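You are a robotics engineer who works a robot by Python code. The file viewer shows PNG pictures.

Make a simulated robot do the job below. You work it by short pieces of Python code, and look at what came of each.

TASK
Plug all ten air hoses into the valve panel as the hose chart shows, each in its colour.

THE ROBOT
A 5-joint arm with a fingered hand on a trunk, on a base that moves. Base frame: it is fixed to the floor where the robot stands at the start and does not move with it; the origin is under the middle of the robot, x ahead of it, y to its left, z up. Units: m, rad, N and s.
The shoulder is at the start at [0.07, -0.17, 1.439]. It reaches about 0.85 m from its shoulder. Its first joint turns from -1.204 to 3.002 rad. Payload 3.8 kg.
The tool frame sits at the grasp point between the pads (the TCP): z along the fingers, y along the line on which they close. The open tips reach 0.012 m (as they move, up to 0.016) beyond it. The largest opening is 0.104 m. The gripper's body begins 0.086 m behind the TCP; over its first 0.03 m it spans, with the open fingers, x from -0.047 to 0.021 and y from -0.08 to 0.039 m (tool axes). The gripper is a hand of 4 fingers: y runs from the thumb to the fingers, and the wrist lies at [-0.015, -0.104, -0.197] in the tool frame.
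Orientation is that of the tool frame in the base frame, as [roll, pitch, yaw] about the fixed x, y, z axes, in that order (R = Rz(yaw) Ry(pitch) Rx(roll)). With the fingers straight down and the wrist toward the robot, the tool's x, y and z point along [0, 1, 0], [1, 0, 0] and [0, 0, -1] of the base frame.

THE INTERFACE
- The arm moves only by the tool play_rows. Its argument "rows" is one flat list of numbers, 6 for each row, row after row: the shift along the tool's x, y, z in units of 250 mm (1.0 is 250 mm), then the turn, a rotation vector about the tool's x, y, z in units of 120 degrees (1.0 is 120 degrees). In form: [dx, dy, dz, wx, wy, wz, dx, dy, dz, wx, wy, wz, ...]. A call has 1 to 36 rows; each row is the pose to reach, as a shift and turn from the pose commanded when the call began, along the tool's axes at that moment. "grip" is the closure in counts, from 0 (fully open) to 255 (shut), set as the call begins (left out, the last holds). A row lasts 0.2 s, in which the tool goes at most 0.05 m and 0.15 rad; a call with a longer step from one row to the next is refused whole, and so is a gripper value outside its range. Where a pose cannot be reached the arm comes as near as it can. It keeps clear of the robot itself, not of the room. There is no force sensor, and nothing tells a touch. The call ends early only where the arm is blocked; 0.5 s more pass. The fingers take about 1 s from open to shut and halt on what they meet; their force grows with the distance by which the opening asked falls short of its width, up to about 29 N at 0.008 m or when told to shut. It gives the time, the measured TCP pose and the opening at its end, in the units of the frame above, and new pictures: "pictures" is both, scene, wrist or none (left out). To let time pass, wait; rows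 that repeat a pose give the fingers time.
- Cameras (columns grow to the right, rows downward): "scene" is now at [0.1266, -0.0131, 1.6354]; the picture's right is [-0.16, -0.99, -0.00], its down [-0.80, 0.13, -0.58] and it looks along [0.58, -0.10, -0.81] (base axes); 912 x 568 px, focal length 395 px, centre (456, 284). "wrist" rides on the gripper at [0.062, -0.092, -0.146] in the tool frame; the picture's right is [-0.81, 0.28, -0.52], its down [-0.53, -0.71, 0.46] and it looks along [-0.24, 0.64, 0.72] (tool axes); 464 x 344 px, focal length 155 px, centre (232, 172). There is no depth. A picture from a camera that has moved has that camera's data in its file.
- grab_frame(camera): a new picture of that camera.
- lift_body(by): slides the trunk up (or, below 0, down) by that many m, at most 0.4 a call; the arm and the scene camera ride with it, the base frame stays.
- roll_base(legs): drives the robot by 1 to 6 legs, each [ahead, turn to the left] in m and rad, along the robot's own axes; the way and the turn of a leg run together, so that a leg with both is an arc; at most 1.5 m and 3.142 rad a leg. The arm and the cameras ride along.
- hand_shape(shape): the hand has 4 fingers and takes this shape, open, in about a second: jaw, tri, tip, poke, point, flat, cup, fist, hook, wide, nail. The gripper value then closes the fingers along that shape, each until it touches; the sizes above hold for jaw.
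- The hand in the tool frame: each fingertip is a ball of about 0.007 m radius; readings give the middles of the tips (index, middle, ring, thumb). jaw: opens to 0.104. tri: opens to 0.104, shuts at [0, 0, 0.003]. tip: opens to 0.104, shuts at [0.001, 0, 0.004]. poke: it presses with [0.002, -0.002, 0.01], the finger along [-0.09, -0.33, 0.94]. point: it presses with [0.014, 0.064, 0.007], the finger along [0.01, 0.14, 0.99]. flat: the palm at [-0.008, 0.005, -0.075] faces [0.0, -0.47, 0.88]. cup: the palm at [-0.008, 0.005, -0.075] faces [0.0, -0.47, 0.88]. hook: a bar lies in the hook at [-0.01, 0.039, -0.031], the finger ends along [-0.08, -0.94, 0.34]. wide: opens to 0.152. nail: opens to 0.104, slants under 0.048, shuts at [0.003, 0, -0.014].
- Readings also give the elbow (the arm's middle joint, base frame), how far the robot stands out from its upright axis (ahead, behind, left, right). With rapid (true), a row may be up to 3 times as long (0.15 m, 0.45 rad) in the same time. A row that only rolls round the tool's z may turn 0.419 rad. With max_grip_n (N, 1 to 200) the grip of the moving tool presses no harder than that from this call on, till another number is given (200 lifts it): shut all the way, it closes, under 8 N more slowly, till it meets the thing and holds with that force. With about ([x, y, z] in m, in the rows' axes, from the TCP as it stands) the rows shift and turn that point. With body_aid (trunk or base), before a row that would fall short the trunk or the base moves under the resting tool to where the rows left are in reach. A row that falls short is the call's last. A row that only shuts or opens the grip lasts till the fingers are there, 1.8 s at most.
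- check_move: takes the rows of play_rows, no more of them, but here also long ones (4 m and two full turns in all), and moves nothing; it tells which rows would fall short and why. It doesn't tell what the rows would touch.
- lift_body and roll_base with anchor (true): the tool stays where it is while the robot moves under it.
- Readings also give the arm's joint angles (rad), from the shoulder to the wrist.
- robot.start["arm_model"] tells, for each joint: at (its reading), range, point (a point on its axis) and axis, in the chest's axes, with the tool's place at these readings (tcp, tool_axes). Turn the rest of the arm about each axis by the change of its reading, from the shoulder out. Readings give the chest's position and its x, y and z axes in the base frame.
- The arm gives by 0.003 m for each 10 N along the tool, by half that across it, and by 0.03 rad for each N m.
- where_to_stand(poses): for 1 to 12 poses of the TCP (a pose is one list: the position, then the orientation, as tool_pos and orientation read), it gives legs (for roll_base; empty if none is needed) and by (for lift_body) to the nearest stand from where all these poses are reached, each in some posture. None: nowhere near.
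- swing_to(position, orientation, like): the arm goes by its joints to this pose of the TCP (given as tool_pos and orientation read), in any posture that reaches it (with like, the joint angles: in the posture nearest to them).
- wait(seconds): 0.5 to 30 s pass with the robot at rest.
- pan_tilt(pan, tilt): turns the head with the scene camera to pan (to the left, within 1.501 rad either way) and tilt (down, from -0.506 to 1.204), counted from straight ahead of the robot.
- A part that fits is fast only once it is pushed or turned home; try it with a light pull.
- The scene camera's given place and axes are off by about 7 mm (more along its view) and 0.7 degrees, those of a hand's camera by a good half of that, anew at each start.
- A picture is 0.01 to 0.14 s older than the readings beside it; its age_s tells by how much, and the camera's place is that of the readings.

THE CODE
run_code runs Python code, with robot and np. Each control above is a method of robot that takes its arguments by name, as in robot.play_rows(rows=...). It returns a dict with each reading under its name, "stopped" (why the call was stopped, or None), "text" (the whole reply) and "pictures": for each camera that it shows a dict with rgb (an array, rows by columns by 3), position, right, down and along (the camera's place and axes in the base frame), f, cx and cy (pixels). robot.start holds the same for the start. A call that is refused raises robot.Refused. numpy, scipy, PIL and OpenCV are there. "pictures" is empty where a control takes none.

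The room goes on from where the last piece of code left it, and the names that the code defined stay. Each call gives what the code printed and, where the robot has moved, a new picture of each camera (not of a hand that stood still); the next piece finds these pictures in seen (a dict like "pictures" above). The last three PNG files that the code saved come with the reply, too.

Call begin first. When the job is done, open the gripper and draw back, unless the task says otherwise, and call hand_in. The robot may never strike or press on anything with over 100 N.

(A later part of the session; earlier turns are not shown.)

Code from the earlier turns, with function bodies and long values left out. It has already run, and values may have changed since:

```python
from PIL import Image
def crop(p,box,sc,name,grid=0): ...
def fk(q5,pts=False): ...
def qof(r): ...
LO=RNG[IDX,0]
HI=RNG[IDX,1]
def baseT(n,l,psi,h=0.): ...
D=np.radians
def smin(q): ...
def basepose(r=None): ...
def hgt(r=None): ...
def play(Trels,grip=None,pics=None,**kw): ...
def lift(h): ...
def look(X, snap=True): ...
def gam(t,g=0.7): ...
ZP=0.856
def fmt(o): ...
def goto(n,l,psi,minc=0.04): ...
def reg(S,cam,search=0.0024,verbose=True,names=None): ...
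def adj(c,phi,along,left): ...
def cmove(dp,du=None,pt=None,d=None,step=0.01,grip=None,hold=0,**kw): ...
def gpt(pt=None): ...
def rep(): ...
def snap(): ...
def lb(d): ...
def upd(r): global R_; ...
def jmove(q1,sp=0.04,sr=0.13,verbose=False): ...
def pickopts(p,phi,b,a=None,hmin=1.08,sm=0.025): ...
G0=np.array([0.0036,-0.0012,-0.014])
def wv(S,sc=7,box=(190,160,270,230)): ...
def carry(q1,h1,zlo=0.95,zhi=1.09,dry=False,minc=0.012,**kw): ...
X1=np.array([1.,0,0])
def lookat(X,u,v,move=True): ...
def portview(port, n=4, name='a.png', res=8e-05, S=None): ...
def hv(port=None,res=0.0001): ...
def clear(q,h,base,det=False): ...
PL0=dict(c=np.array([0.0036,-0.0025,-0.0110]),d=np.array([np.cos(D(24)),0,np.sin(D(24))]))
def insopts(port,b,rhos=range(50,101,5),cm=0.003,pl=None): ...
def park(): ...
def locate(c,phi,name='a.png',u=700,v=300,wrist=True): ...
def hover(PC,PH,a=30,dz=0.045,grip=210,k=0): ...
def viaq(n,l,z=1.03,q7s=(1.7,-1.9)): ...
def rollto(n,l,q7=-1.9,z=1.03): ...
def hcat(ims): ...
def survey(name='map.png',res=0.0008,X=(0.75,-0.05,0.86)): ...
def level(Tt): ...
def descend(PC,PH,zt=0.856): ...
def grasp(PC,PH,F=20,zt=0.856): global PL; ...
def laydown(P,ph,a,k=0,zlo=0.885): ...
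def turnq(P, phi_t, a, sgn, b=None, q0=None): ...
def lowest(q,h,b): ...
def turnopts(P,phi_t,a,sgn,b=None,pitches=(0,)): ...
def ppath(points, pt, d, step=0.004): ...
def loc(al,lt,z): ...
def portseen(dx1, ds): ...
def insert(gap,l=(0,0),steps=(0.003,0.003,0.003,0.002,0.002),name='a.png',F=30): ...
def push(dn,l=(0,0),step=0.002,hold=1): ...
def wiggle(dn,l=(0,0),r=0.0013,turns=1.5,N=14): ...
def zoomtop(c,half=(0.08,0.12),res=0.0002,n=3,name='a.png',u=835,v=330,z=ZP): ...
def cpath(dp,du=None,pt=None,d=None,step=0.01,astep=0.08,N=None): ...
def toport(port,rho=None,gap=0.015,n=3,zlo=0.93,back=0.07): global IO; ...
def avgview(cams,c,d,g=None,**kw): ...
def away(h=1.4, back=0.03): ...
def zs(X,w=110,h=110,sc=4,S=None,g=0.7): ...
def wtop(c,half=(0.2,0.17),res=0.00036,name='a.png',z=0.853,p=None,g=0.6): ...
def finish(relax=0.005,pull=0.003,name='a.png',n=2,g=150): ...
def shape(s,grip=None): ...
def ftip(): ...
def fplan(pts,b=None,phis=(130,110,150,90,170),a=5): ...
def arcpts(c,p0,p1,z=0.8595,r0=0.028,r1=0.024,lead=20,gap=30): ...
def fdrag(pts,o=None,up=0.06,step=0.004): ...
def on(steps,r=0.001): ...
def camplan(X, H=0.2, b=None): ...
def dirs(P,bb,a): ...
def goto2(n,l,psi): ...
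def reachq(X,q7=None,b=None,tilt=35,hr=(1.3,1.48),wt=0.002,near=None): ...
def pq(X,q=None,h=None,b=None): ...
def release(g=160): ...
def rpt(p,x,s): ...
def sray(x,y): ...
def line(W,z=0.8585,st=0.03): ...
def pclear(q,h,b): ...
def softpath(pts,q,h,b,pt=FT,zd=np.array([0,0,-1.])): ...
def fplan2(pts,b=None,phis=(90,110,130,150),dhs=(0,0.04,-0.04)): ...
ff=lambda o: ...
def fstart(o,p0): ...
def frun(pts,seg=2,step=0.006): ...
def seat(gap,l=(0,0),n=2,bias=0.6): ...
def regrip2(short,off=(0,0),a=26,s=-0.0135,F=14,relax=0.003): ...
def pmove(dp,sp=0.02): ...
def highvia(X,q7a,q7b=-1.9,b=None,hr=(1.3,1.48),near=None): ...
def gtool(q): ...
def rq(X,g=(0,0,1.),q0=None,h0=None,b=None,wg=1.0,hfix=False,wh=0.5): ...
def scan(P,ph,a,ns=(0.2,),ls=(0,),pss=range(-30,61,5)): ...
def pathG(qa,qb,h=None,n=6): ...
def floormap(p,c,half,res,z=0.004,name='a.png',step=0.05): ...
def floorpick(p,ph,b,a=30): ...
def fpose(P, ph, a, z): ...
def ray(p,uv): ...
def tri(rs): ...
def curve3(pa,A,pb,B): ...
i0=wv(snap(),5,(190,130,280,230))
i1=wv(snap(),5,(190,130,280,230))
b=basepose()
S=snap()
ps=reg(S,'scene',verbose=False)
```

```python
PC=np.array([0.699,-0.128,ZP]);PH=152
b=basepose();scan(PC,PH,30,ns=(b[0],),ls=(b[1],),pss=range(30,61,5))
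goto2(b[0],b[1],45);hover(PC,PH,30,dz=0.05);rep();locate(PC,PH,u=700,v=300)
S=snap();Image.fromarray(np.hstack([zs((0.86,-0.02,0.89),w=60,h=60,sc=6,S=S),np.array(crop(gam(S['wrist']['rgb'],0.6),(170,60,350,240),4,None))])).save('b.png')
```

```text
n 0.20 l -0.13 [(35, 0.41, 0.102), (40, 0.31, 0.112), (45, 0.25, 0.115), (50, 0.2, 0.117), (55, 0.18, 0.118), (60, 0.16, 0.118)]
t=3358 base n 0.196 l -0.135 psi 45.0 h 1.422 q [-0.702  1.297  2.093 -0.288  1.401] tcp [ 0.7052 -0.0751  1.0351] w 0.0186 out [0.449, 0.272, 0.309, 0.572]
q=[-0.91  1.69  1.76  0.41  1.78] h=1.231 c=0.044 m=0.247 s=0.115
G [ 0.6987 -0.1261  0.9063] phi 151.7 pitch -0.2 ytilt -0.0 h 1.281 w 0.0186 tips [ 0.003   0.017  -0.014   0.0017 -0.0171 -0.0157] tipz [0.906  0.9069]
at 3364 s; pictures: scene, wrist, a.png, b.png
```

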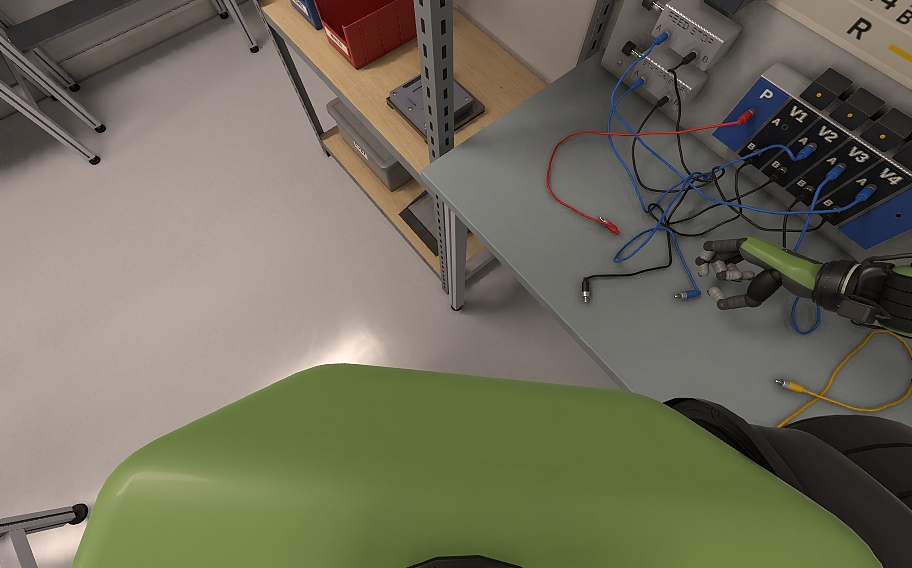

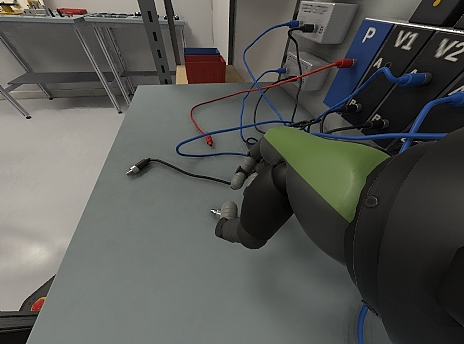

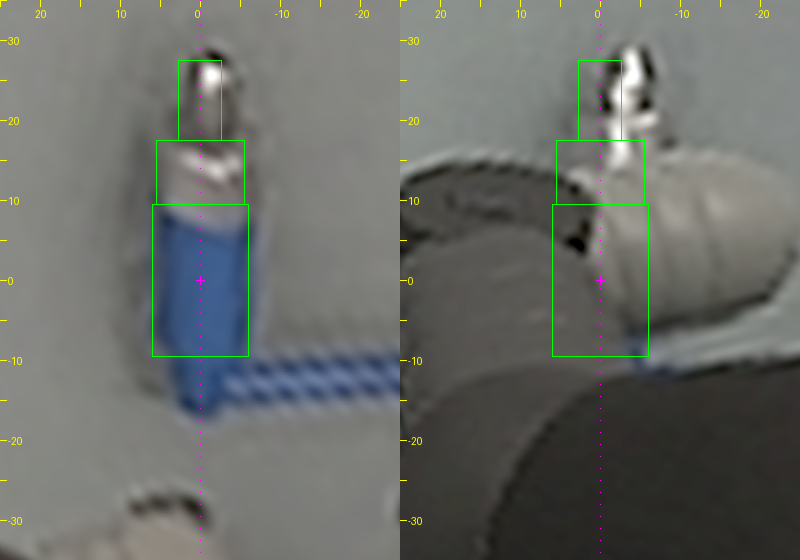

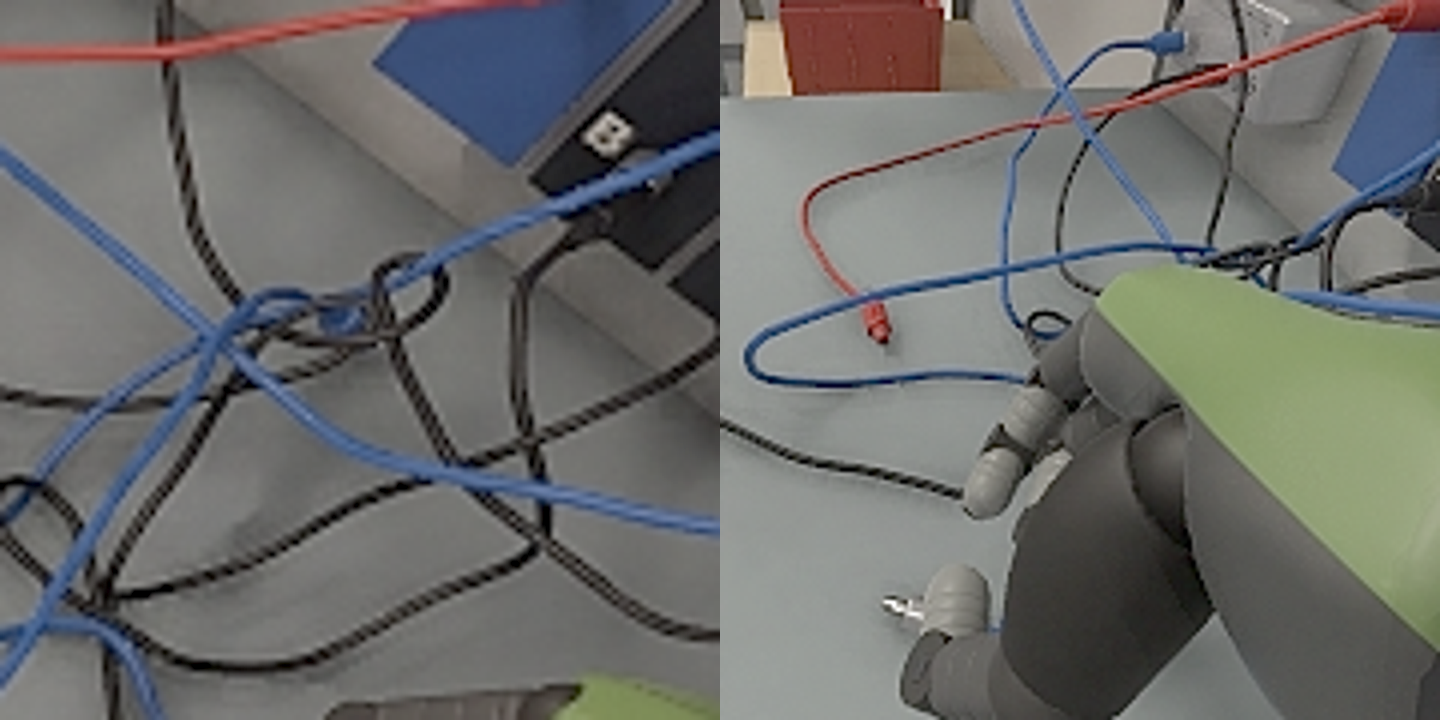

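```python
P=adj(PC,PH,1,-2);ok=grasp(P,151,F=20,zt=0.8552);print(ok)
if ok:
    lift(1.47);print(R_['width'],gpt())
    b=basepose();bb=(b[0],b[1],D(57));q0=qof(R_);h0=hgt();W=[]
    for X in [(0.72,-0.03,1.14),(0.73,-0.02,1.22),(0.73,-0.02,1.30)]:
        q0,h0=rq(X,g=(-0.45,0,1),q0=q0,h0=h0,wg=0.3,hfix=True,b=bb);W.append(q0)
    q0=np.array([-0.3,2.1,1.3,1.8,1.5])
    for X in [(0.72,-0.02,1.44),(0.72,-0.02,1.50),(0.71,-0.02,1.54)]:
        q0,h0=rq(X,g=(-0.45,-0.2,1),q0=q0,h0=h0,wg=0.3,hfix=True,b=bb);W.append(q0)
    print([clear(q,h0,bb,True) for q in W])
```

```text
G [ 0.7    -0.1259  0.858 ] phi 151.4 pitch 0.4 ytilt -0.3 h 1.227 w 0.0190 tips [ 0.0026  0.0149 -0.0149  0.0044 -0.0167 -0.0161] tipz [0.8582 0.8603]
G [ 0.7003 -0.1243  0.8577] phi 151.4 pitch 0.4 ytilt -0.3 h 1.227 w 0.0115 tips [ 0.0041  0.0115 -0.014   0.0044 -0.0125 -0.0152] tipz [0.8579 0.8592]
G [ 0.7014 -0.1261  0.8886] phi 151.3 pitch 0.5 ytilt -0.3 h 1.261 w 0.0067 tips [ 0.0023  0.0097 -0.0149  0.0031 -0.0116 -0.0155] tipz [0.8887 0.8897]
True
0.0063 [ 0.6987 -0.1256  1.0955]
rq [-0.87  1.77  1.56  0.79  1.73] h 1.47 [ 0.72 -0.03  1.14] g [-0.54 -0.06  0.84] s 0.112 m 0.28 phi 175
rq [-0.78  1.89  1.44  1.14  1.7 ] h 1.47 [ 0.73 -0.02  1.22] g [-0.56 -0.14  0.82] s 0.095 m 0.37 phi -169
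rq [-0.44  1.59  1.4   1.36  1.86] h 1.47 [ 0.729 -0.019  1.3  ] g [-0.64 -0.5   0.59] s 0.082 m 0.65 phi -170
rq [-0.51  2.24  1.28  1.84  1.38] h 1.47 [ 0.72 -0.02  1.44] g [-0.33 -0.28  0.9 ] s 0.052 m 0.17 phi -126
rq [-0.37  2.28  1.25  1.87  1.52] h 1.47 [ 0.72 -0.02  1.5 ] g [-0.31 -0.21  0.93] s 0.093 m 0.14 phi -129
rq [-0.27  2.32  1.25  1.87  1.64] h 1.47 [ 0.71 -0.02  1.54] g [-0.3  -0.15  0.94] s 0.116 m 0.14 phi -131
[(0.0919, 'plate', 8), (0.0479, 'plate', 8), (0.0385, 'plate', 8), (0.0954, 'plate', 4), (0.1558, 'wall', 8), (0.1751, 'wall', 8)]
at 3373 s; pictures: scene, wrist, a.png
```

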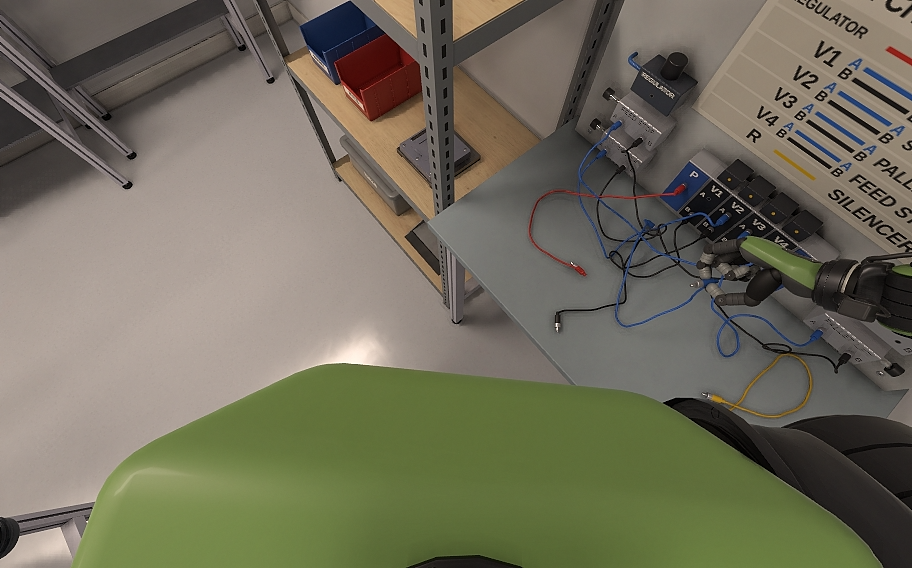

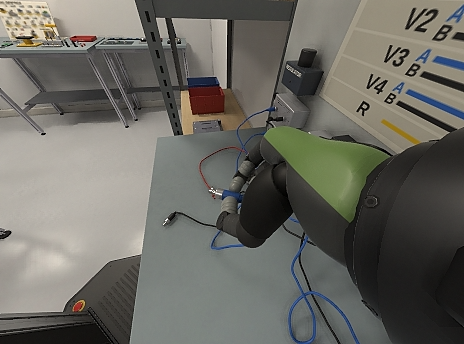

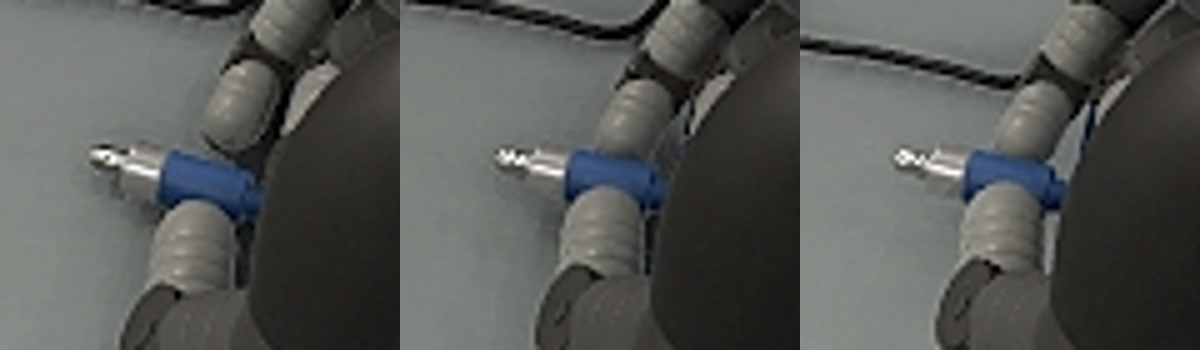

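```python
b=basepose();goto(b[0],b[1],57);q0=qof(R_);h0=hgt();W=[]
for X in [(0.70,-0.02,1.14),(0.70,-0.02,1.22),(0.695,-0.02,1.30)]:
    q0,h0=rq(X,g=(-0.45,0,1),q0=q0,h0=h0,wg=0.3,hfix=True);W.append(q0)
q0=np.array([-0.5,2.2,1.3,1.8,1.5])
for X in [(0.70,-0.02,1.43),(0.72,-0.02,1.48),(0.72,-0.02,1.52),(0.71,-0.02,1.55)]:
    q0,h0=rq(X,g=(-0.45,-0.2,1),q0=q0,h0=h0,wg=0.3,hfix=True);W.append(q0)
QQ=[qof(R_)]+W;cm=[min(clear(a+(c-a)*t,h0,basepose()) for t in np.linspace(0,1,6)) for a,c in zip(QQ,QQ[1:])];print(cm);assert min(cm)>0.04
lookat((0.83,0,0.92),720,330);ims=[]
for q in W[:4]:
    ok=jmove(q,sp=0.015,sr=0.08);print(ok,R_['width'],gpt());ims.append(zs((0.81,0,0.92),w=60,h=60,sc=3))
    if not ok or R_['width']<0.004: break
Image.fromarray(np.hstack(ims)).save('a.png')
```

```text
t=3375 base n 0.197 l -0.133 psi 56.8 h 1.470 q [-0.904  1.688  1.761  0.407  1.792] tcp [ 0.6834 -0.02    1.0818] w 0.0063 out [0.419, 0.272, 0.309, 0.567]
rq [-0.87  1.78  1.63  0.73  1.73] h 1.47 [ 0.7  -0.02  1.14] g [-0.54 -0.06  0.84] s 0.113 m 0.28 phi 177
rq [-0.79  1.91  1.51  1.15  1.68] h 1.47 [ 0.7  -0.02  1.22] g [-0.59 -0.16  0.79] s 0.098 m 0.36 phi -165
rq [-0.7   2.02  1.46  1.45  1.65] h 1.47 [ 0.695 -0.02   1.3  ] g [-0.6  -0.23  0.77] s 0.055 m 0.45 phi -149
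rq [-0.56  2.29  1.34  1.86  1.29] h 1.47 [ 0.7  -0.02  1.43] g [-0.36 -0.3   0.88] s 0.051 m 0.14 phi -118
rq [-0.43  2.28  1.26  1.87  1.44] h 1.47 [ 0.72 -0.02  1.48] g [-0.31 -0.23  0.92] s 0.080 m 0.14 phi -126
rq [-0.33  2.3   1.23  1.87  1.57] h 1.47 [ 0.72 -0.02  1.52] g [-0.3  -0.17  0.94] s 0.106 m 0.14 phi -131
rq [-0.26  2.34  1.24  1.87  1.68] h 1.47 [ 0.71 -0.02  1.55] g [-0.3  -0.12  0.94] s 0.114 m 0.14 phi -133
[0.10946943928205104, 0.0655623920533958, 0.04728354452307386, 0.04197608656271404, 0.09257503884235858, 0.14154283191328138, 0.16194805723506495]
True 0.0063 [ 0.7007 -0.0203  1.1389]
True 0.0062 [ 0.7009 -0.0215  1.2198]
True 0.0062 [ 0.6981 -0.023   1.3005]
True 0.0066 [ 0.7    -0.0205  1.4282]
at 3384 s; pictures: scene, wrist, a.png
```

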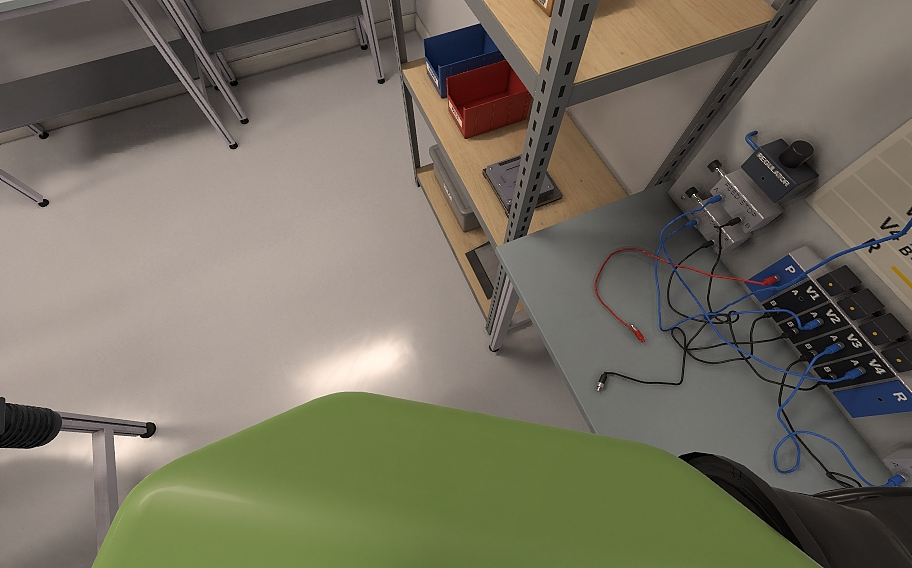

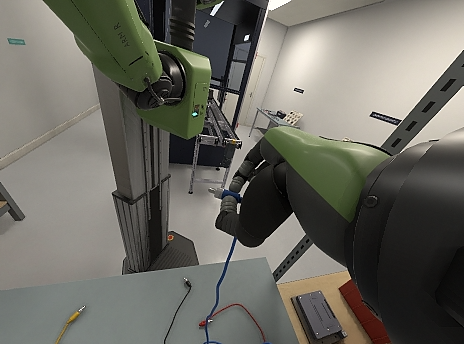

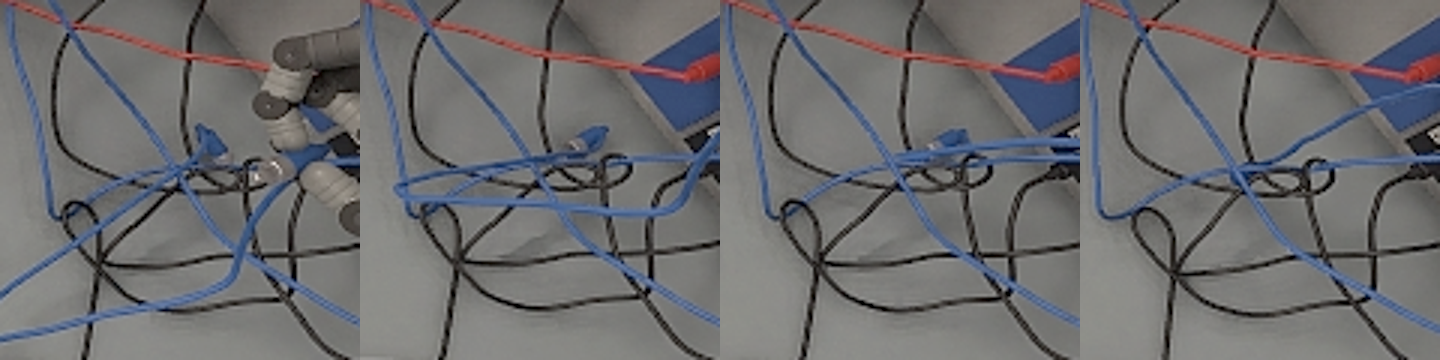

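```python
ims=[]
for q in W[4:]:
    ok=jmove(q,sp=0.01,sr=0.06);print(ok,R_['width'],gpt());ims.append(zs((0.80,0,0.93),w=60,h=60,sc=3))
    if not ok or R_['width']<0.004: break
Image.fromarray(np.hstack(ims)).save('a.png')
```

```text
True 0.0067 [ 0.7219 -0.0215  1.4772]
True 0.0067 [ 0.7208 -0.0224  1.5224]
True 0.0067 [ 0.7107 -0.0207  1.5487]
at 3389 s; pictures: scene, wrist, a.png
```

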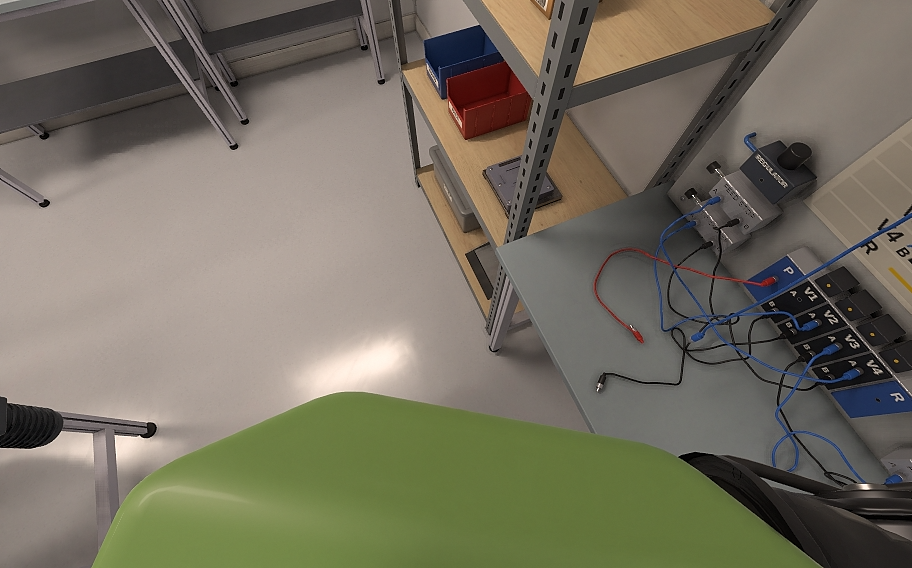

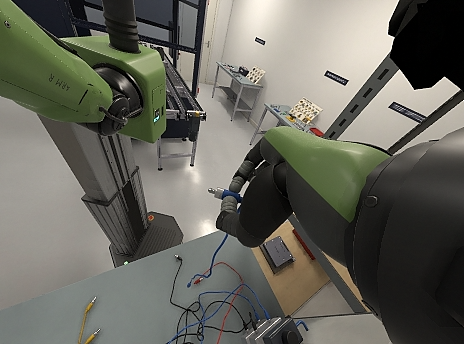

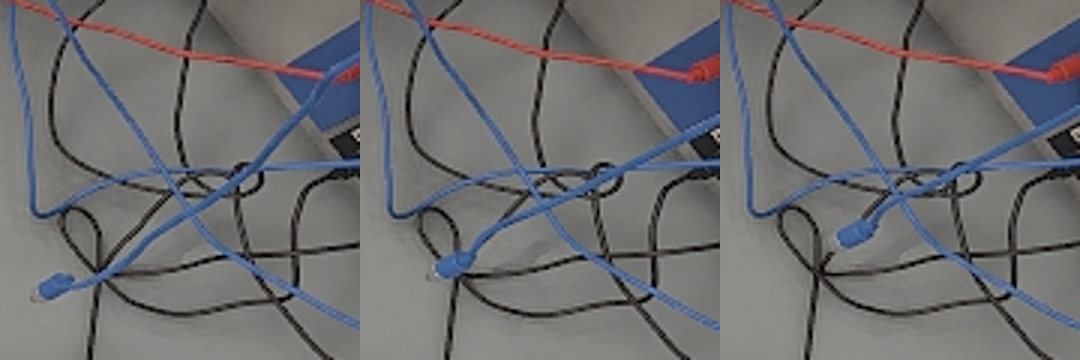

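```python
b=basepose();goto(b[0],b[1],44);upd(robot.wait(seconds=2));W=[];q0=qof(R_);h0=hgt()
for X in [(0.65,-0.14,1.47),(0.645,-0.14,1.425),(0.685,-0.17,1.395),(0.72,-0.195,1.34),(0.735,-0.22,1.25),(0.745,-0.24,1.15)]:
    q0,h0=rq(X,g=(-0.45,-0.15,1),q0=q0,h0=h0,wg=0.3,hfix=True);W.append(q0)
QQ=[qof(R_)]+W;cm=[min(clear(a+(c-a)*t,h0,basepose()) for t in np.linspace(0,1,6)) for a,c in zip(QQ,QQ[1:])];print(cm);assert min(cm)>0.03
lookat((0.72,-0.18,0.9),650,330);ims=[]
for i,q in enumerate(W):
    ok=jmove(q,sp=0.015,sr=0.08);print(ok,R_['width'],gpt())
    if i==0: upd(robot.wait(seconds=3))
    ims.append(zs((0.70,-0.17,0.88),w=80,h=80,sc=2))
    if not ok or R_['width']<0.004: break
Image.fromarray(np.vstack([np.hstack(ims[:3]),np.hstack(ims[-3:])])).save('a.png')
b=basepose()
for ps_ in (28,33,38,44): print(ps_,[(o['rho'],round(o['c'],3),round(float(o['vis']),1),round(float(o['s']),2),round(o['m'],2)) for o in insopts('LA',(b[0],b[1],D(ps_)),range(70,106,10))])
```

```text
t=3392 base n 0.198 l -0.135 psi 44.0 h 1.472 q [-0.269  2.337  1.237  1.869  1.669] tcp [ 0.7198 -0.1374  1.5336] w 0.0067 out [0.479, 0.272, 0.309, 0.558]
rq [-0.36  2.26  1.59  1.85  1.59] h 1.47 [ 0.65 -0.14  1.47] g [-0.53 -0.29  0.8 ] s 0.078 m 0.16 phi -132
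rq [-0.52  2.27  1.61  1.85  1.39] h 1.47 [ 0.645 -0.14   1.425] g [-0.52 -0.38  0.76] s 0.053 m 0.16 phi -125
rq [-0.53  2.06  1.45  1.87  1.32] h 1.47 [ 0.685 -0.166  1.397] g [-0.36 -0.52  0.78] s 0.020 m 0.14 phi -136
rq [-0.45  1.66  1.29  1.75  1.65] h 1.47 [ 0.72  -0.195  1.34 ] g [-0.5  -0.61  0.62] s 0.052 m 0.26 phi -164
rq [-0.76  1.74  1.21  1.58  1.54] h 1.47 [ 0.735 -0.22   1.25 ] g [-0.59 -0.38  0.72] s 0.091 m 0.39 phi -174
rq [-0.93  1.7   1.25  1.22  1.43] h 1.47 [ 0.745 -0.24   1.15 ] g [-0.49 -0.19  0.85] s 0.107 m 0.22 phi 175
[0.13549973607075894, 0.09698116085671328, 0.04798194114401641, 0.03553109397128955, 0.039687983060262486, 0.04466106256943474]
True 0.0064 [ 0.6505 -0.1402  1.4694]
True 0.0064 [ 0.6473 -0.1414  1.4248]
True 0.0064 [ 0.684  -0.1669  1.3974]
True 0.0063 [ 0.7183 -0.194   1.3399]
True 0.0063 [ 0.7349 -0.2222  1.2489]
True 0.0062 [ 0.7443 -0.2415  1.148 ]
28 [(70, 0.023, 9.7, 0.09, 0.26), (80, 0.023, 10.8, 0.09, 0.39), (90, 0.021, 11.8, 0.08, 0.52)]
33 [(70, 0.023, 8.2, 0.09, 0.22), (80, 0.023, 8.8, 0.09, 0.34), (90, 0.021, 9.5, 0.09, 0.46), (100, 0.021, 10.2, 0.09, 0.58)]
38 [(70, 0.023, 6.7, 0.1, 0.2), (80, 0.023, 7.1, 0.1, 0.31), (90, 0.021, 7.6, 0.1, 0.43), (100, 0.021, 8.2, 0.1, 0.54)]
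44 [(70, 0.023, 4.9, 0.1, 0.18), (80, 0.023, 5.3, 0.1, 0.3), (90, 0.021, 5.7, 0.1, 0.41), (100, 0.021, 6.1, 0.1, 0.53)]
at 3411 s; pictures: scene, wrist, a.png
```

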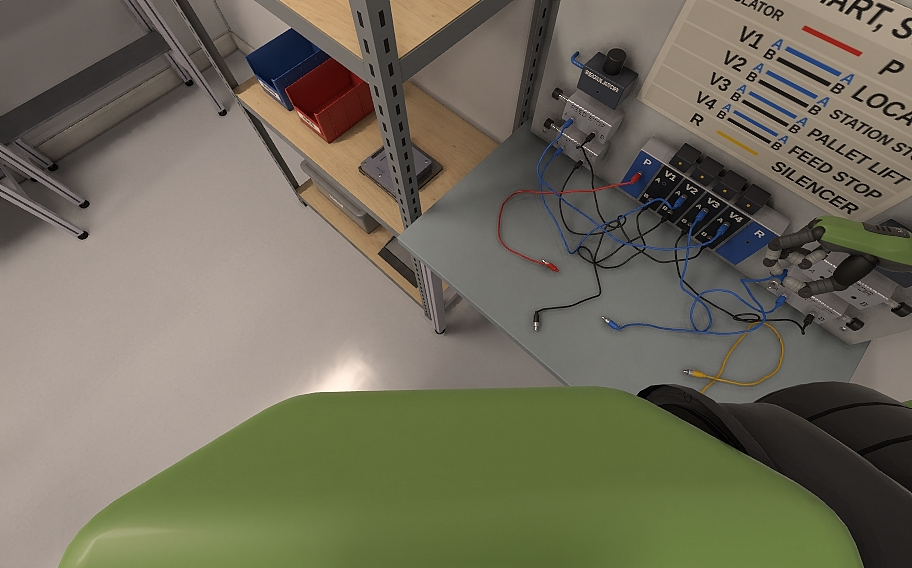

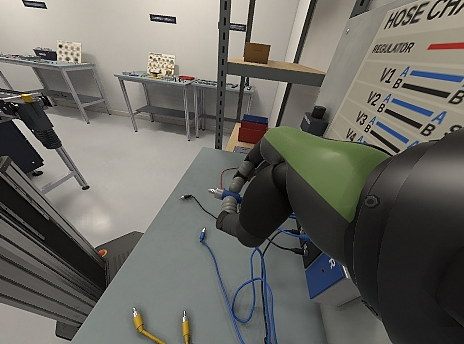

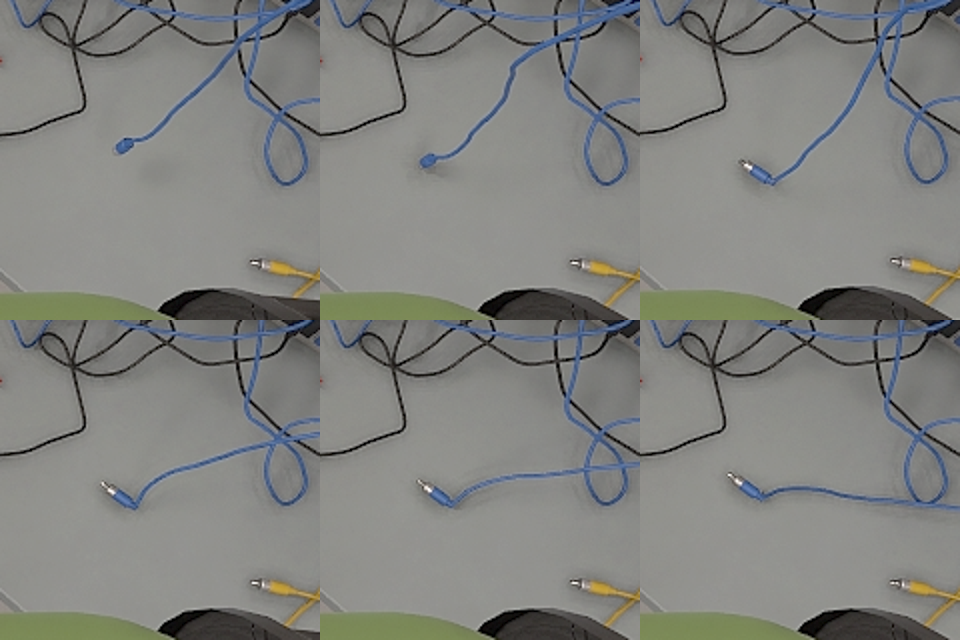

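```python
b=basepose();goto(b[0],b[1],33,minc=0.03)
q,h=viaq(0.76,-0.31,1.07,(qof(R_)[4],-1.9));q[4]=qof(R_)[4]
assert carry(q,h,zlo=1.0,zhi=1.2,sp=0.025,sr=0.1);look((0.78,-0.3,0.95));ims=[zs(gpt()-[0,0,0.05],w=100,h=100,sc=2)]
for q7 in (0.0,-1.0,-1.9):
    q[4]=q7;assert jmove(q,sp=0.025,sr=0.12);ims.append(zs(gpt()-[0,0,0.05],w=100,h=100,sc=2));print(R_['width'],gpt())
Image.fromarray(np.vstack([np.hstack(ims[:2]),np.hstack(ims[2:])])).save('b.png')
if R_['width']>0.005: toport('LA',85,gap=0.012,zlo=1.0);print(clear(qof(R_),hgt(),basepose(),True),qof(R_))
```

```text
t=3412 base n 0.197 l -0.132 psi 32.6 h 1.472 q [-0.935  1.707  1.248  1.218  1.429] tcp [ 0.7103 -0.3416  1.1357] w 0.0062 out [0.392, 0.272, 0.309, 0.679]
via [-1.05  1.8   1.8  -0.1   0.  ] h 1.47 [ 0.7626 -0.307   1.049 ] tilt 29
0.0054 [ 0.7668 -0.3271  1.0441]
0.0054 [ 0.7848 -0.3104  1.0588]
0.0054 [ 0.7829 -0.2836  1.0683]
rho=85 q=[-0.75  1.7   1.21  0.77 -1.86] h=1.276 c=0.022 fc=0.037 vis=9.373 m=0.403 s=0.091
rho 98
tip gap 11.9 mm; port at x1 0.1 x2 0.6; dir [ 1.      0.0013 -0.0015] e [-0.3847 -0.923 ] [-0.8563  0.5165] reg shift [-0.5  0.8 -1.1] w 0.0043
(0.046, 'rcyl', 7) [-0.63   1.529  1.196  0.909 -1.887]
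at 3438 s; pictures: scene, wrist, b.png, a.png
```

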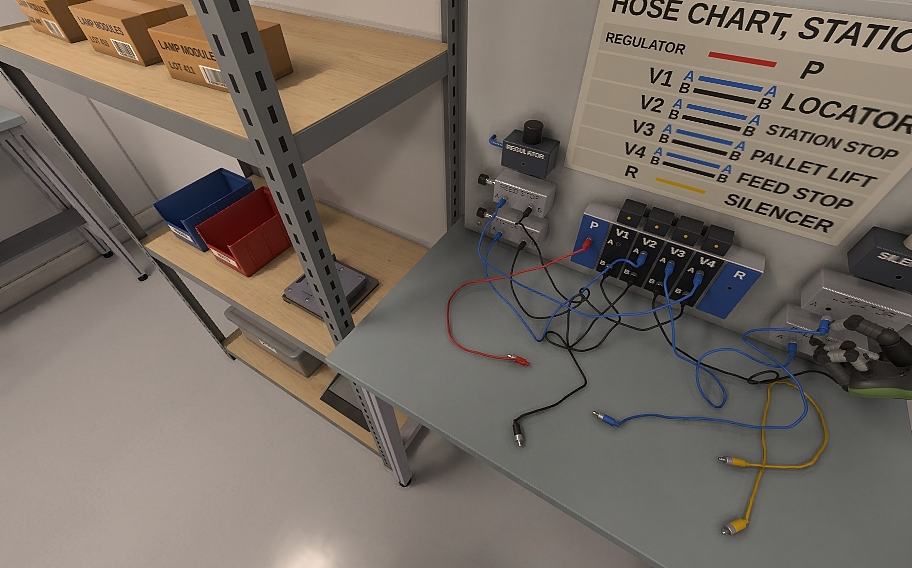

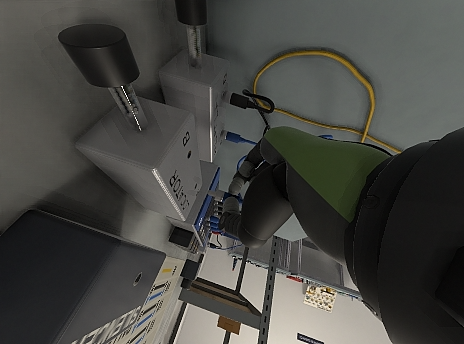

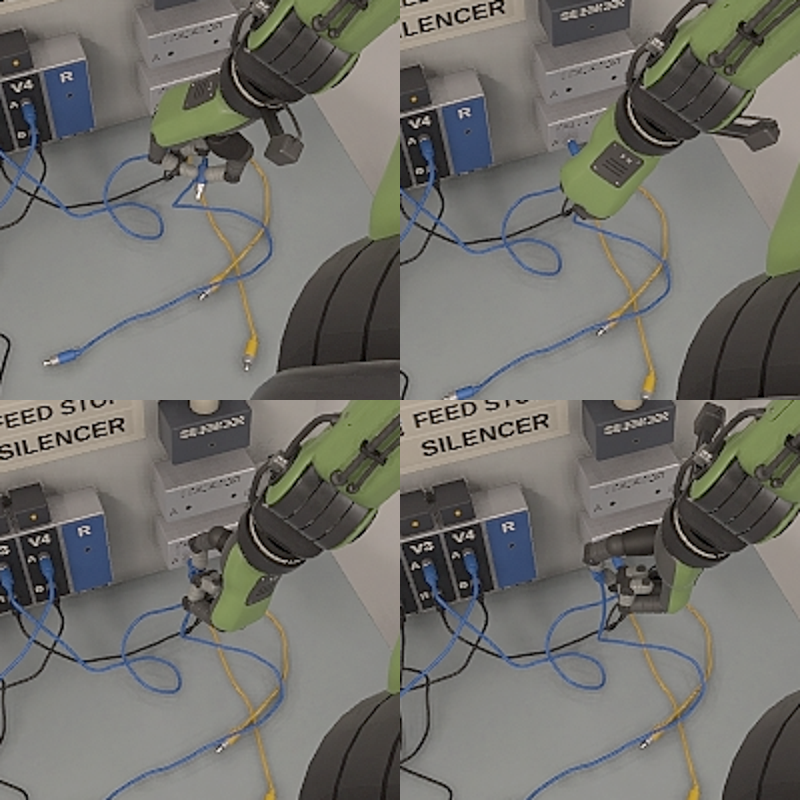

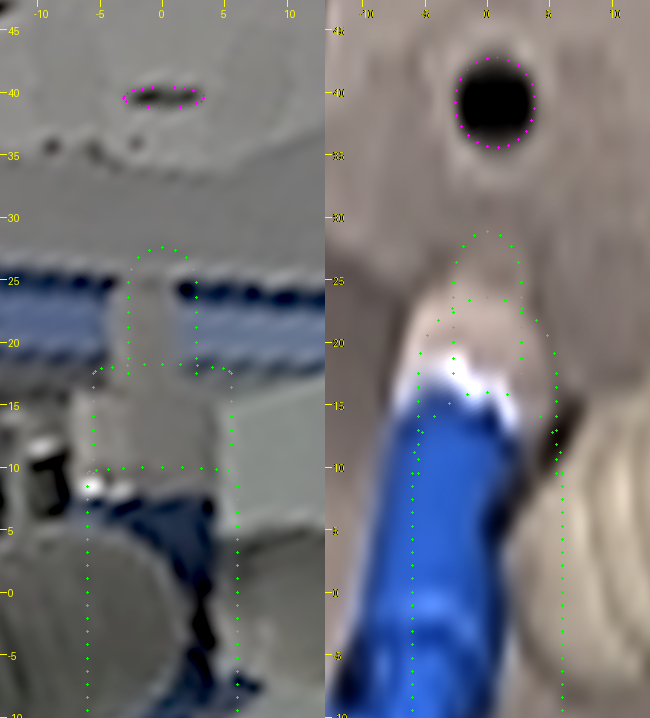

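```python
cmove(-0.03*X1,step=0.008);print(R_['width'])
q,h=viaq(0.74,-0.28,1.03,(qof(R_)[4],1.6));q[4]=qof(R_)[4]
assert carry(q,h,zlo=0.97,zhi=1.12,sp=0.03,sr=0.11);q[4]=1.6;assert jmove(q,sp=0.03,sr=0.13);print(R_['width'],gpt())
oo=pickopts(np.array([0.63,-0.225,ZP+0.002]),D(160),basepose());print([fmt(o) for o in oo]);o=oo[0]
assert carry(o['q'],o['h']+0.05,zlo=0.90,zhi=1.08,sp=0.025,sr=0.1);rep()
lookat((0.68,-0.25,0.86),600,330);Image.fromarray(zs((0.70,-0.25,0.87),w=110,h=110,sc=3)).save('a.png')
```

```text
0.0043
via [-1.05  1.8   1.9  -0.2   0.  ] h 1.45 [ 0.7398 -0.2885  1.03  ] tilt 29
0.0 [ 0.7052 -0.2842  1.0189]
['q=[-1.01  1.82  1.82  0.53  1.57] h=1.232 c=0.044 m=0.146 s=0.119']
G [ 0.6289 -0.2255  0.9095] phi 160.2 pitch 0.0 ytilt 0.1 h 1.283 w 0.0000 tips [ 0.0052  0.0031 -0.0145  0.0013 -0.0064 -0.0157] tipz [0.9108 0.9098]
at 3458 s; pictures: scene, wrist, a.png
```

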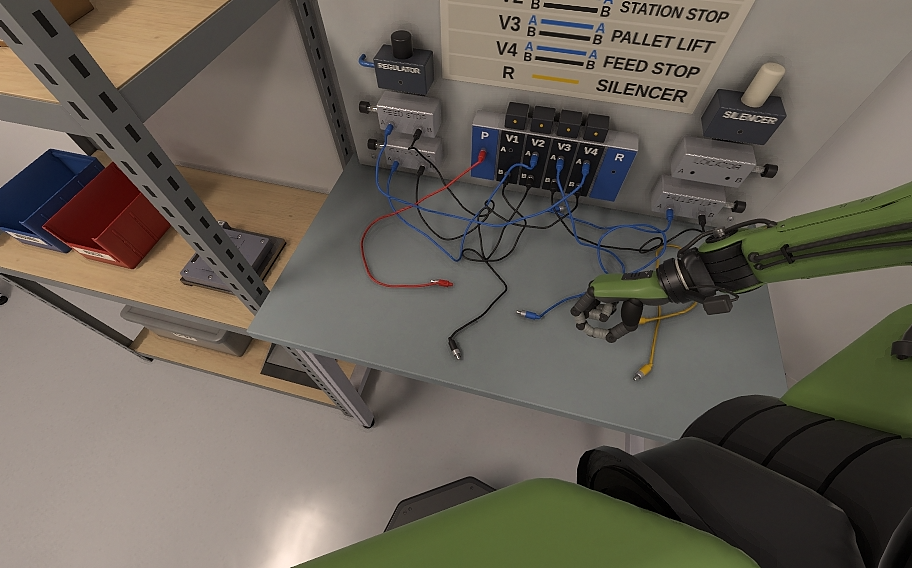

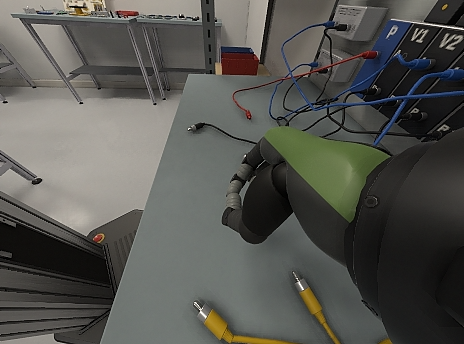

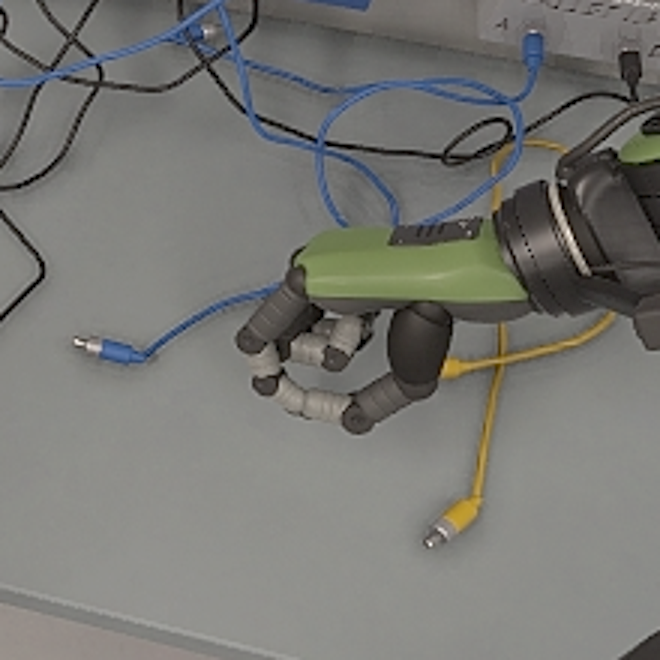

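```python
play([np.eye(4)],grip=210);lb(0.1);b=basepose();bb=(b[0],b[1],D(44))
for q in ([-0.36,2.26,1.59,1.85],[-0.1,2.0,1.7,1.2],[-1.05,1.8,1.9,-0.2]):
    print(q)
    for q7 in (1.6,0.8,0,-0.8,-1.6,-2.2):
        qq=np.r_[q,q7];T=baseT(*bb,1.47)@fk(qq);u=T[:3,:3]@PL0['d']
        print('  ',q7,np.round((T@np.r_[G0,1])[:3],3),'g',np.round(T[:3,:3].T@[0,0,-1.],2),'plug dir',np.round(u,2),'phi %.0f'%np.degrees(np.arctan2(u[1],u[0])),'s %.3f'%smin(qq))
park();S,ps=survey('map.png',X=(0.75,-0.2,0.86))
```

```text
[-0.36, 2.26, 1.59, 1.85]
   1.6 [ 0.648 -0.141  1.469] g [-0.53 -0.28  0.8 ] plug dir [-0.63 -0.76  0.16] phi -130 s 0.079
   0.8 [ 0.661 -0.126  1.452] g [ 0.14 -0.42  0.9 ] plug dir [-0.29 -0.82 -0.49] phi -110 s 0.078
   0 [ 0.667 -0.1    1.452] g [ 0.72 -0.13  0.68] plug dir [ 0.05 -0.35 -0.94] phi -82 s 0.078
   -0.8 [ 0.663 -0.08   1.467] g [0.87 0.41 0.27] plug dir [ 0.19  0.37 -0.91] phi 62 s 0.077
   -1.6 [ 0.651 -0.077  1.491] g [ 0.49  0.87 -0.07] plug dir [ 0.05  0.91 -0.42] phi 87 s 0.076
   -2.2 [ 0.641 -0.088  1.504] g [-0.01  0.99 -0.16] plug dir [-0.2   0.98  0.08] phi 102 s 0.076
[-0.1, 2.0, 1.7, 1.2]
   1.6 [ 0.702 -0.057  1.463] g [-0.02 -0.47  0.88] plug dir [-0.89 -0.31 -0.34] phi -161 s 0.049
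   0.8 [ 0.725 -0.045  1.458] g [ 0.63 -0.26  0.73] plug dir [-0.38 -0.3  -0.87] phi -142 s 0.050
   0 [ 0.74  -0.029  1.471] g [0.9  0.26 0.34] plug dir [ 0.26  0.05 -0.96] phi 10 s 0.050
   -0.8 [ 0.739 -0.017  1.494] g [ 0.63  0.78 -0.05] plug dir [ 0.65  0.51 -0.55] phi 38 s 0.050
   -1.6 [ 0.721 -0.017  1.513] g [-0.03  0.98 -0.2 ] plug dir [0.56 0.82 0.11] phi 56 s 0.048
   -2.2 [ 0.704 -0.025  1.518] g [-0.53  0.84 -0.1 ] plug dir [0.19 0.83 0.53] phi 77 s 0.047
[-1.05, 1.8, 1.9, -0.2]
   1.6 [ 0.725 -0.18   1.039] g [-0.01  0.14  0.99] plug dir [-0.81  0.44 -0.39] phi 151 s 0.091
   0.8 [ 0.744 -0.198  1.036] g [0.34 0.25 0.91] plug dir [-0.7  -0.23 -0.68] phi -162 s 0.090
   0 [ 0.769 -0.198  1.043] g [0.48 0.53 0.7 ] plug dir [-0.12 -0.68 -0.73] phi -100 s 0.091
   -0.8 [ 0.785 -0.182  1.056] g [0.34 0.8  0.49] plug dir [ 0.58 -0.64 -0.51] phi -48 s 0.092
   -1.6 [ 0.782 -0.158  1.066] g [-0.01  0.91  0.41] plug dir [ 0.98 -0.13 -0.15] phi -7 s 0.095
   -2.2 [ 0.767 -0.144  1.068] g [-0.29  0.84  0.46] plug dir [0.92 0.38 0.07] phi 22 s 0.096
at 3465 s; pictures: scene, wrist, map.png
```

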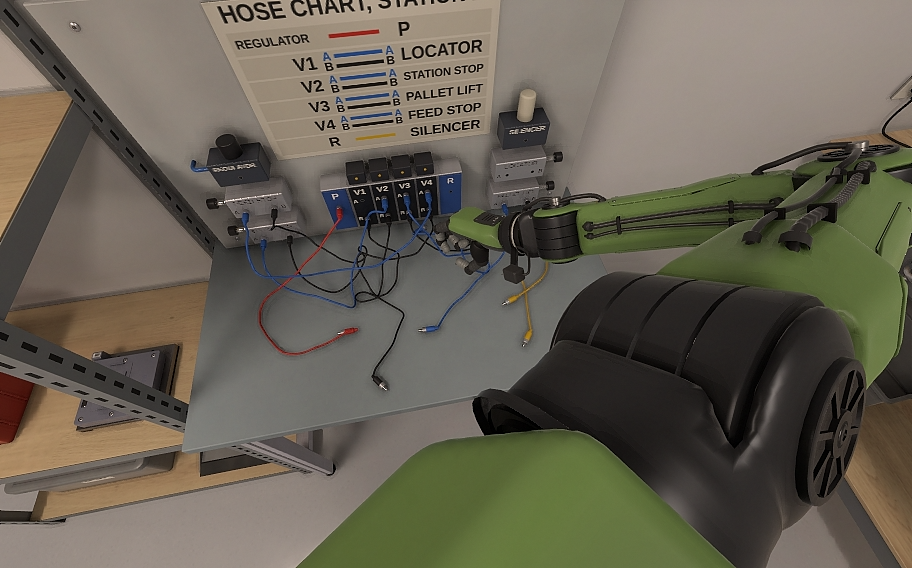

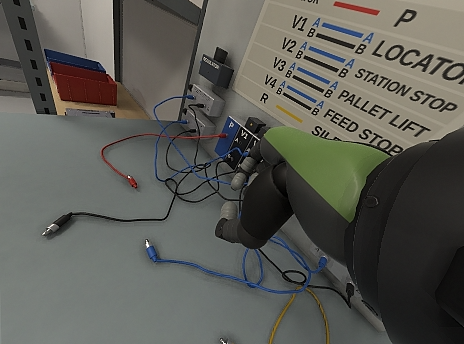

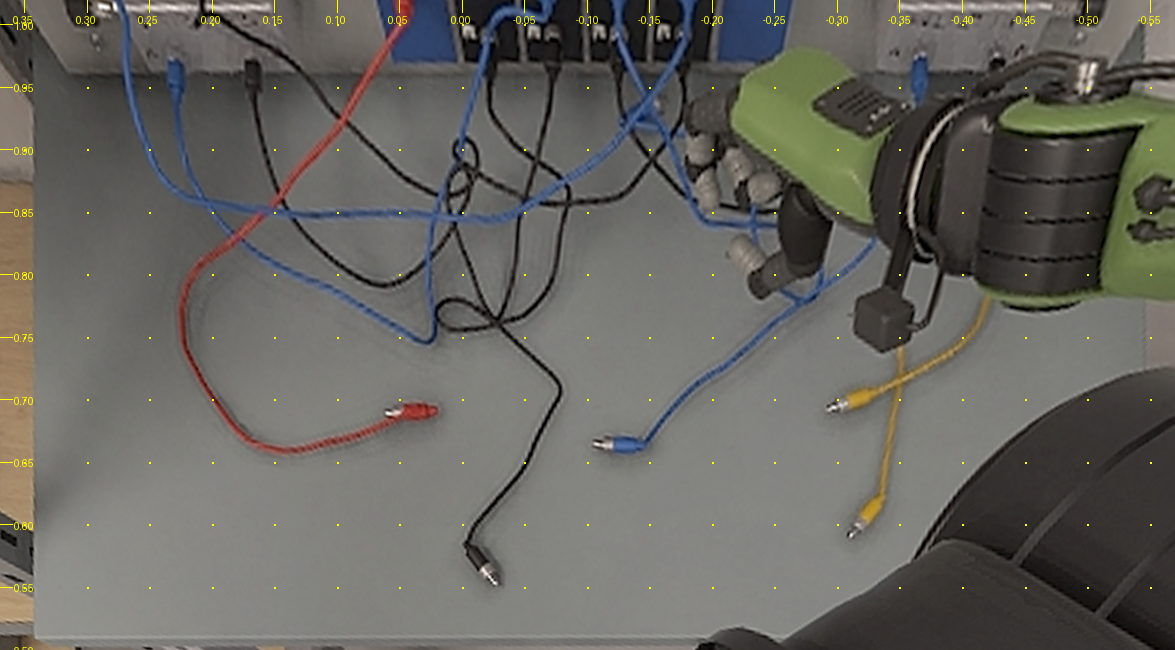

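```python
b=basepose();print(LO,HI)
import itertools
def rollsearch(q7,b,box=((0.62,0.80),(-0.45,0.1))):
    out=[]
    for q1 in (-1.1,-0.95,-0.8,-0.6,-0.3,0):
        for q2 in np.arange(0.2,2.6,0.2):
            for q4 in np.arange(0.6,2.45,0.2):
                for q6 in np.arange(-1.6,1.85,0.2):
                    q=np.array([q1,q2,q4,q6,q7]);T=baseT(*b,0)@fk(q);G=(T@np.r_[G0,1])[:3]
                    if box[0][0]<G[0]<box[0][1] and box[1][0]<G[1]<box[1][1] and G[2]+1.47>0.97:
                        u=T[:3,:3]@PL0['d'];out.append((u[2],q,G,np.degrees(np.arctan2(u[1],u[0])),T[:3,:3].T@[0,0,-1.]))
    out.sort(key=lambda r:-r[0]);return out
for q7 in (0.6,0.0,-0.6):
    r=rollsearch(q7,(b[0],b[1],D(40)));print(q7)
    for x in r[:6]: print('  uz %.2f'%x[0],np.round(x[1],2),np.round(x[2],2),'phi %.0f'%x[3],np.round(x[4],2),'s %.3f'%smin(x[1]))
```

```text
[-1.1519 -0.4014  0.0349 -2.0071 -3.002 ] [2.9671 2.5656 2.5133 2.0071 3.002 ]
0.6
  uz 0.27 [-0.3  0.2  1.6  1.   0.6] [ 0.64  0.   -0.31] phi 131 [-0.26 -0.96 -0.09] s 0.039
  uz 0.27 [-0.3  0.2  1.4  1.2  0.6] [ 0.63 -0.02 -0.36] phi 131 [-0.26 -0.96 -0.09] s 0.037
  uz 0.27 [-0.3  0.2  1.8  0.8  0.6] [ 0.64  0.02 -0.26] phi 131 [-0.26 -0.96 -0.09] s 0.038
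  uz 0.27 [-0.3  0.2  2.   0.6  0.6] [ 0.64  0.03 -0.2 ] phi 131 [-0.26 -0.96 -0.09] s 0.034
  uz 0.27 [-0.3  0.2  2.2  0.4  0.6] [ 0.63  0.04 -0.15] phi 131 [-0.26 -0.96 -0.09] s 0.026
  uz 0.27 [0.  0.2 0.8 1.6 0.6] [ 0.67 -0.03 -0.41] phi 131 [-0.21 -0.96 -0.18] s 0.026
0.0
  uz 0.15 [0.  0.2 1.6 1.6 0. ] [ 0.62 -0.02 -0.15] phi 117 [ 0.2  -0.54 -0.82] s 0.035
  uz 0.15 [0.  0.2 1.4 1.8 0. ] [ 0.62 -0.03 -0.21] phi 117 [ 0.2  -0.54 -0.82] s 0.032
  uz 0.10 [0.  0.2 2.  1.  0. ] [ 0.63  0.02 -0.05] phi 113 [ 0.2  -0.69 -0.69] s 0.028
  uz 0.10 [0.  0.2 1.6 1.4 0. ] [ 0.65  0.01 -0.16] phi 113 [ 0.2  -0.69 -0.69] s 0.035
  uz 0.10 [0.  0.2 1.4 1.6 0. ] [ 0.65 -0.01 -0.21] phi 113 [ 0.2  -0.69 -0.69] s 0.033
  uz 0.10 [0.  0.2 1.8 1.2 0. ] [ 0.64  0.02 -0.1 ] phi 113 [ 0.2  -0.69 -0.69] s 0.033
-0.6
  uz 0.30 [-1.1  2.4  2.4 -1.6 -0.6] [ 0.79 -0.14 -0.22] phi -50 [-0.23  0.95 -0.21] s 0.003
  uz 0.24 [ 0.   0.2  1.6  1.6 -0.6] [ 0.64 -0.03 -0.15] phi 84 [ 0.13 -0.46 -0.88] s 0.035
  uz 0.24 [ 0.   0.2  1.4  1.8 -0.6] [ 0.64 -0.04 -0.2 ] phi 84 [ 0.13 -0.46 -0.88] s 0.032
  uz 0.24 [ 0.   0.2  1.8  1.4 -0.6] [ 0.63 -0.02 -0.09] phi 84 [ 0.13 -0.46 -0.88] s 0.035
  uz 0.22 [ 0.   0.4  1.6  1.8 -0.6] [ 0.62 -0.08 -0.14] phi 91 [ 0.19 -0.21 -0.96] s 0.066
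  uz 0.21 [-1.1  2.2  2.4 -1.6 -0.6] [ 0.78 -0.2  -0.24] phi -60 [-0.16  0.97 -0.17] s 0.000
at 3465 s; pictures: none, as the robot has not moved
```

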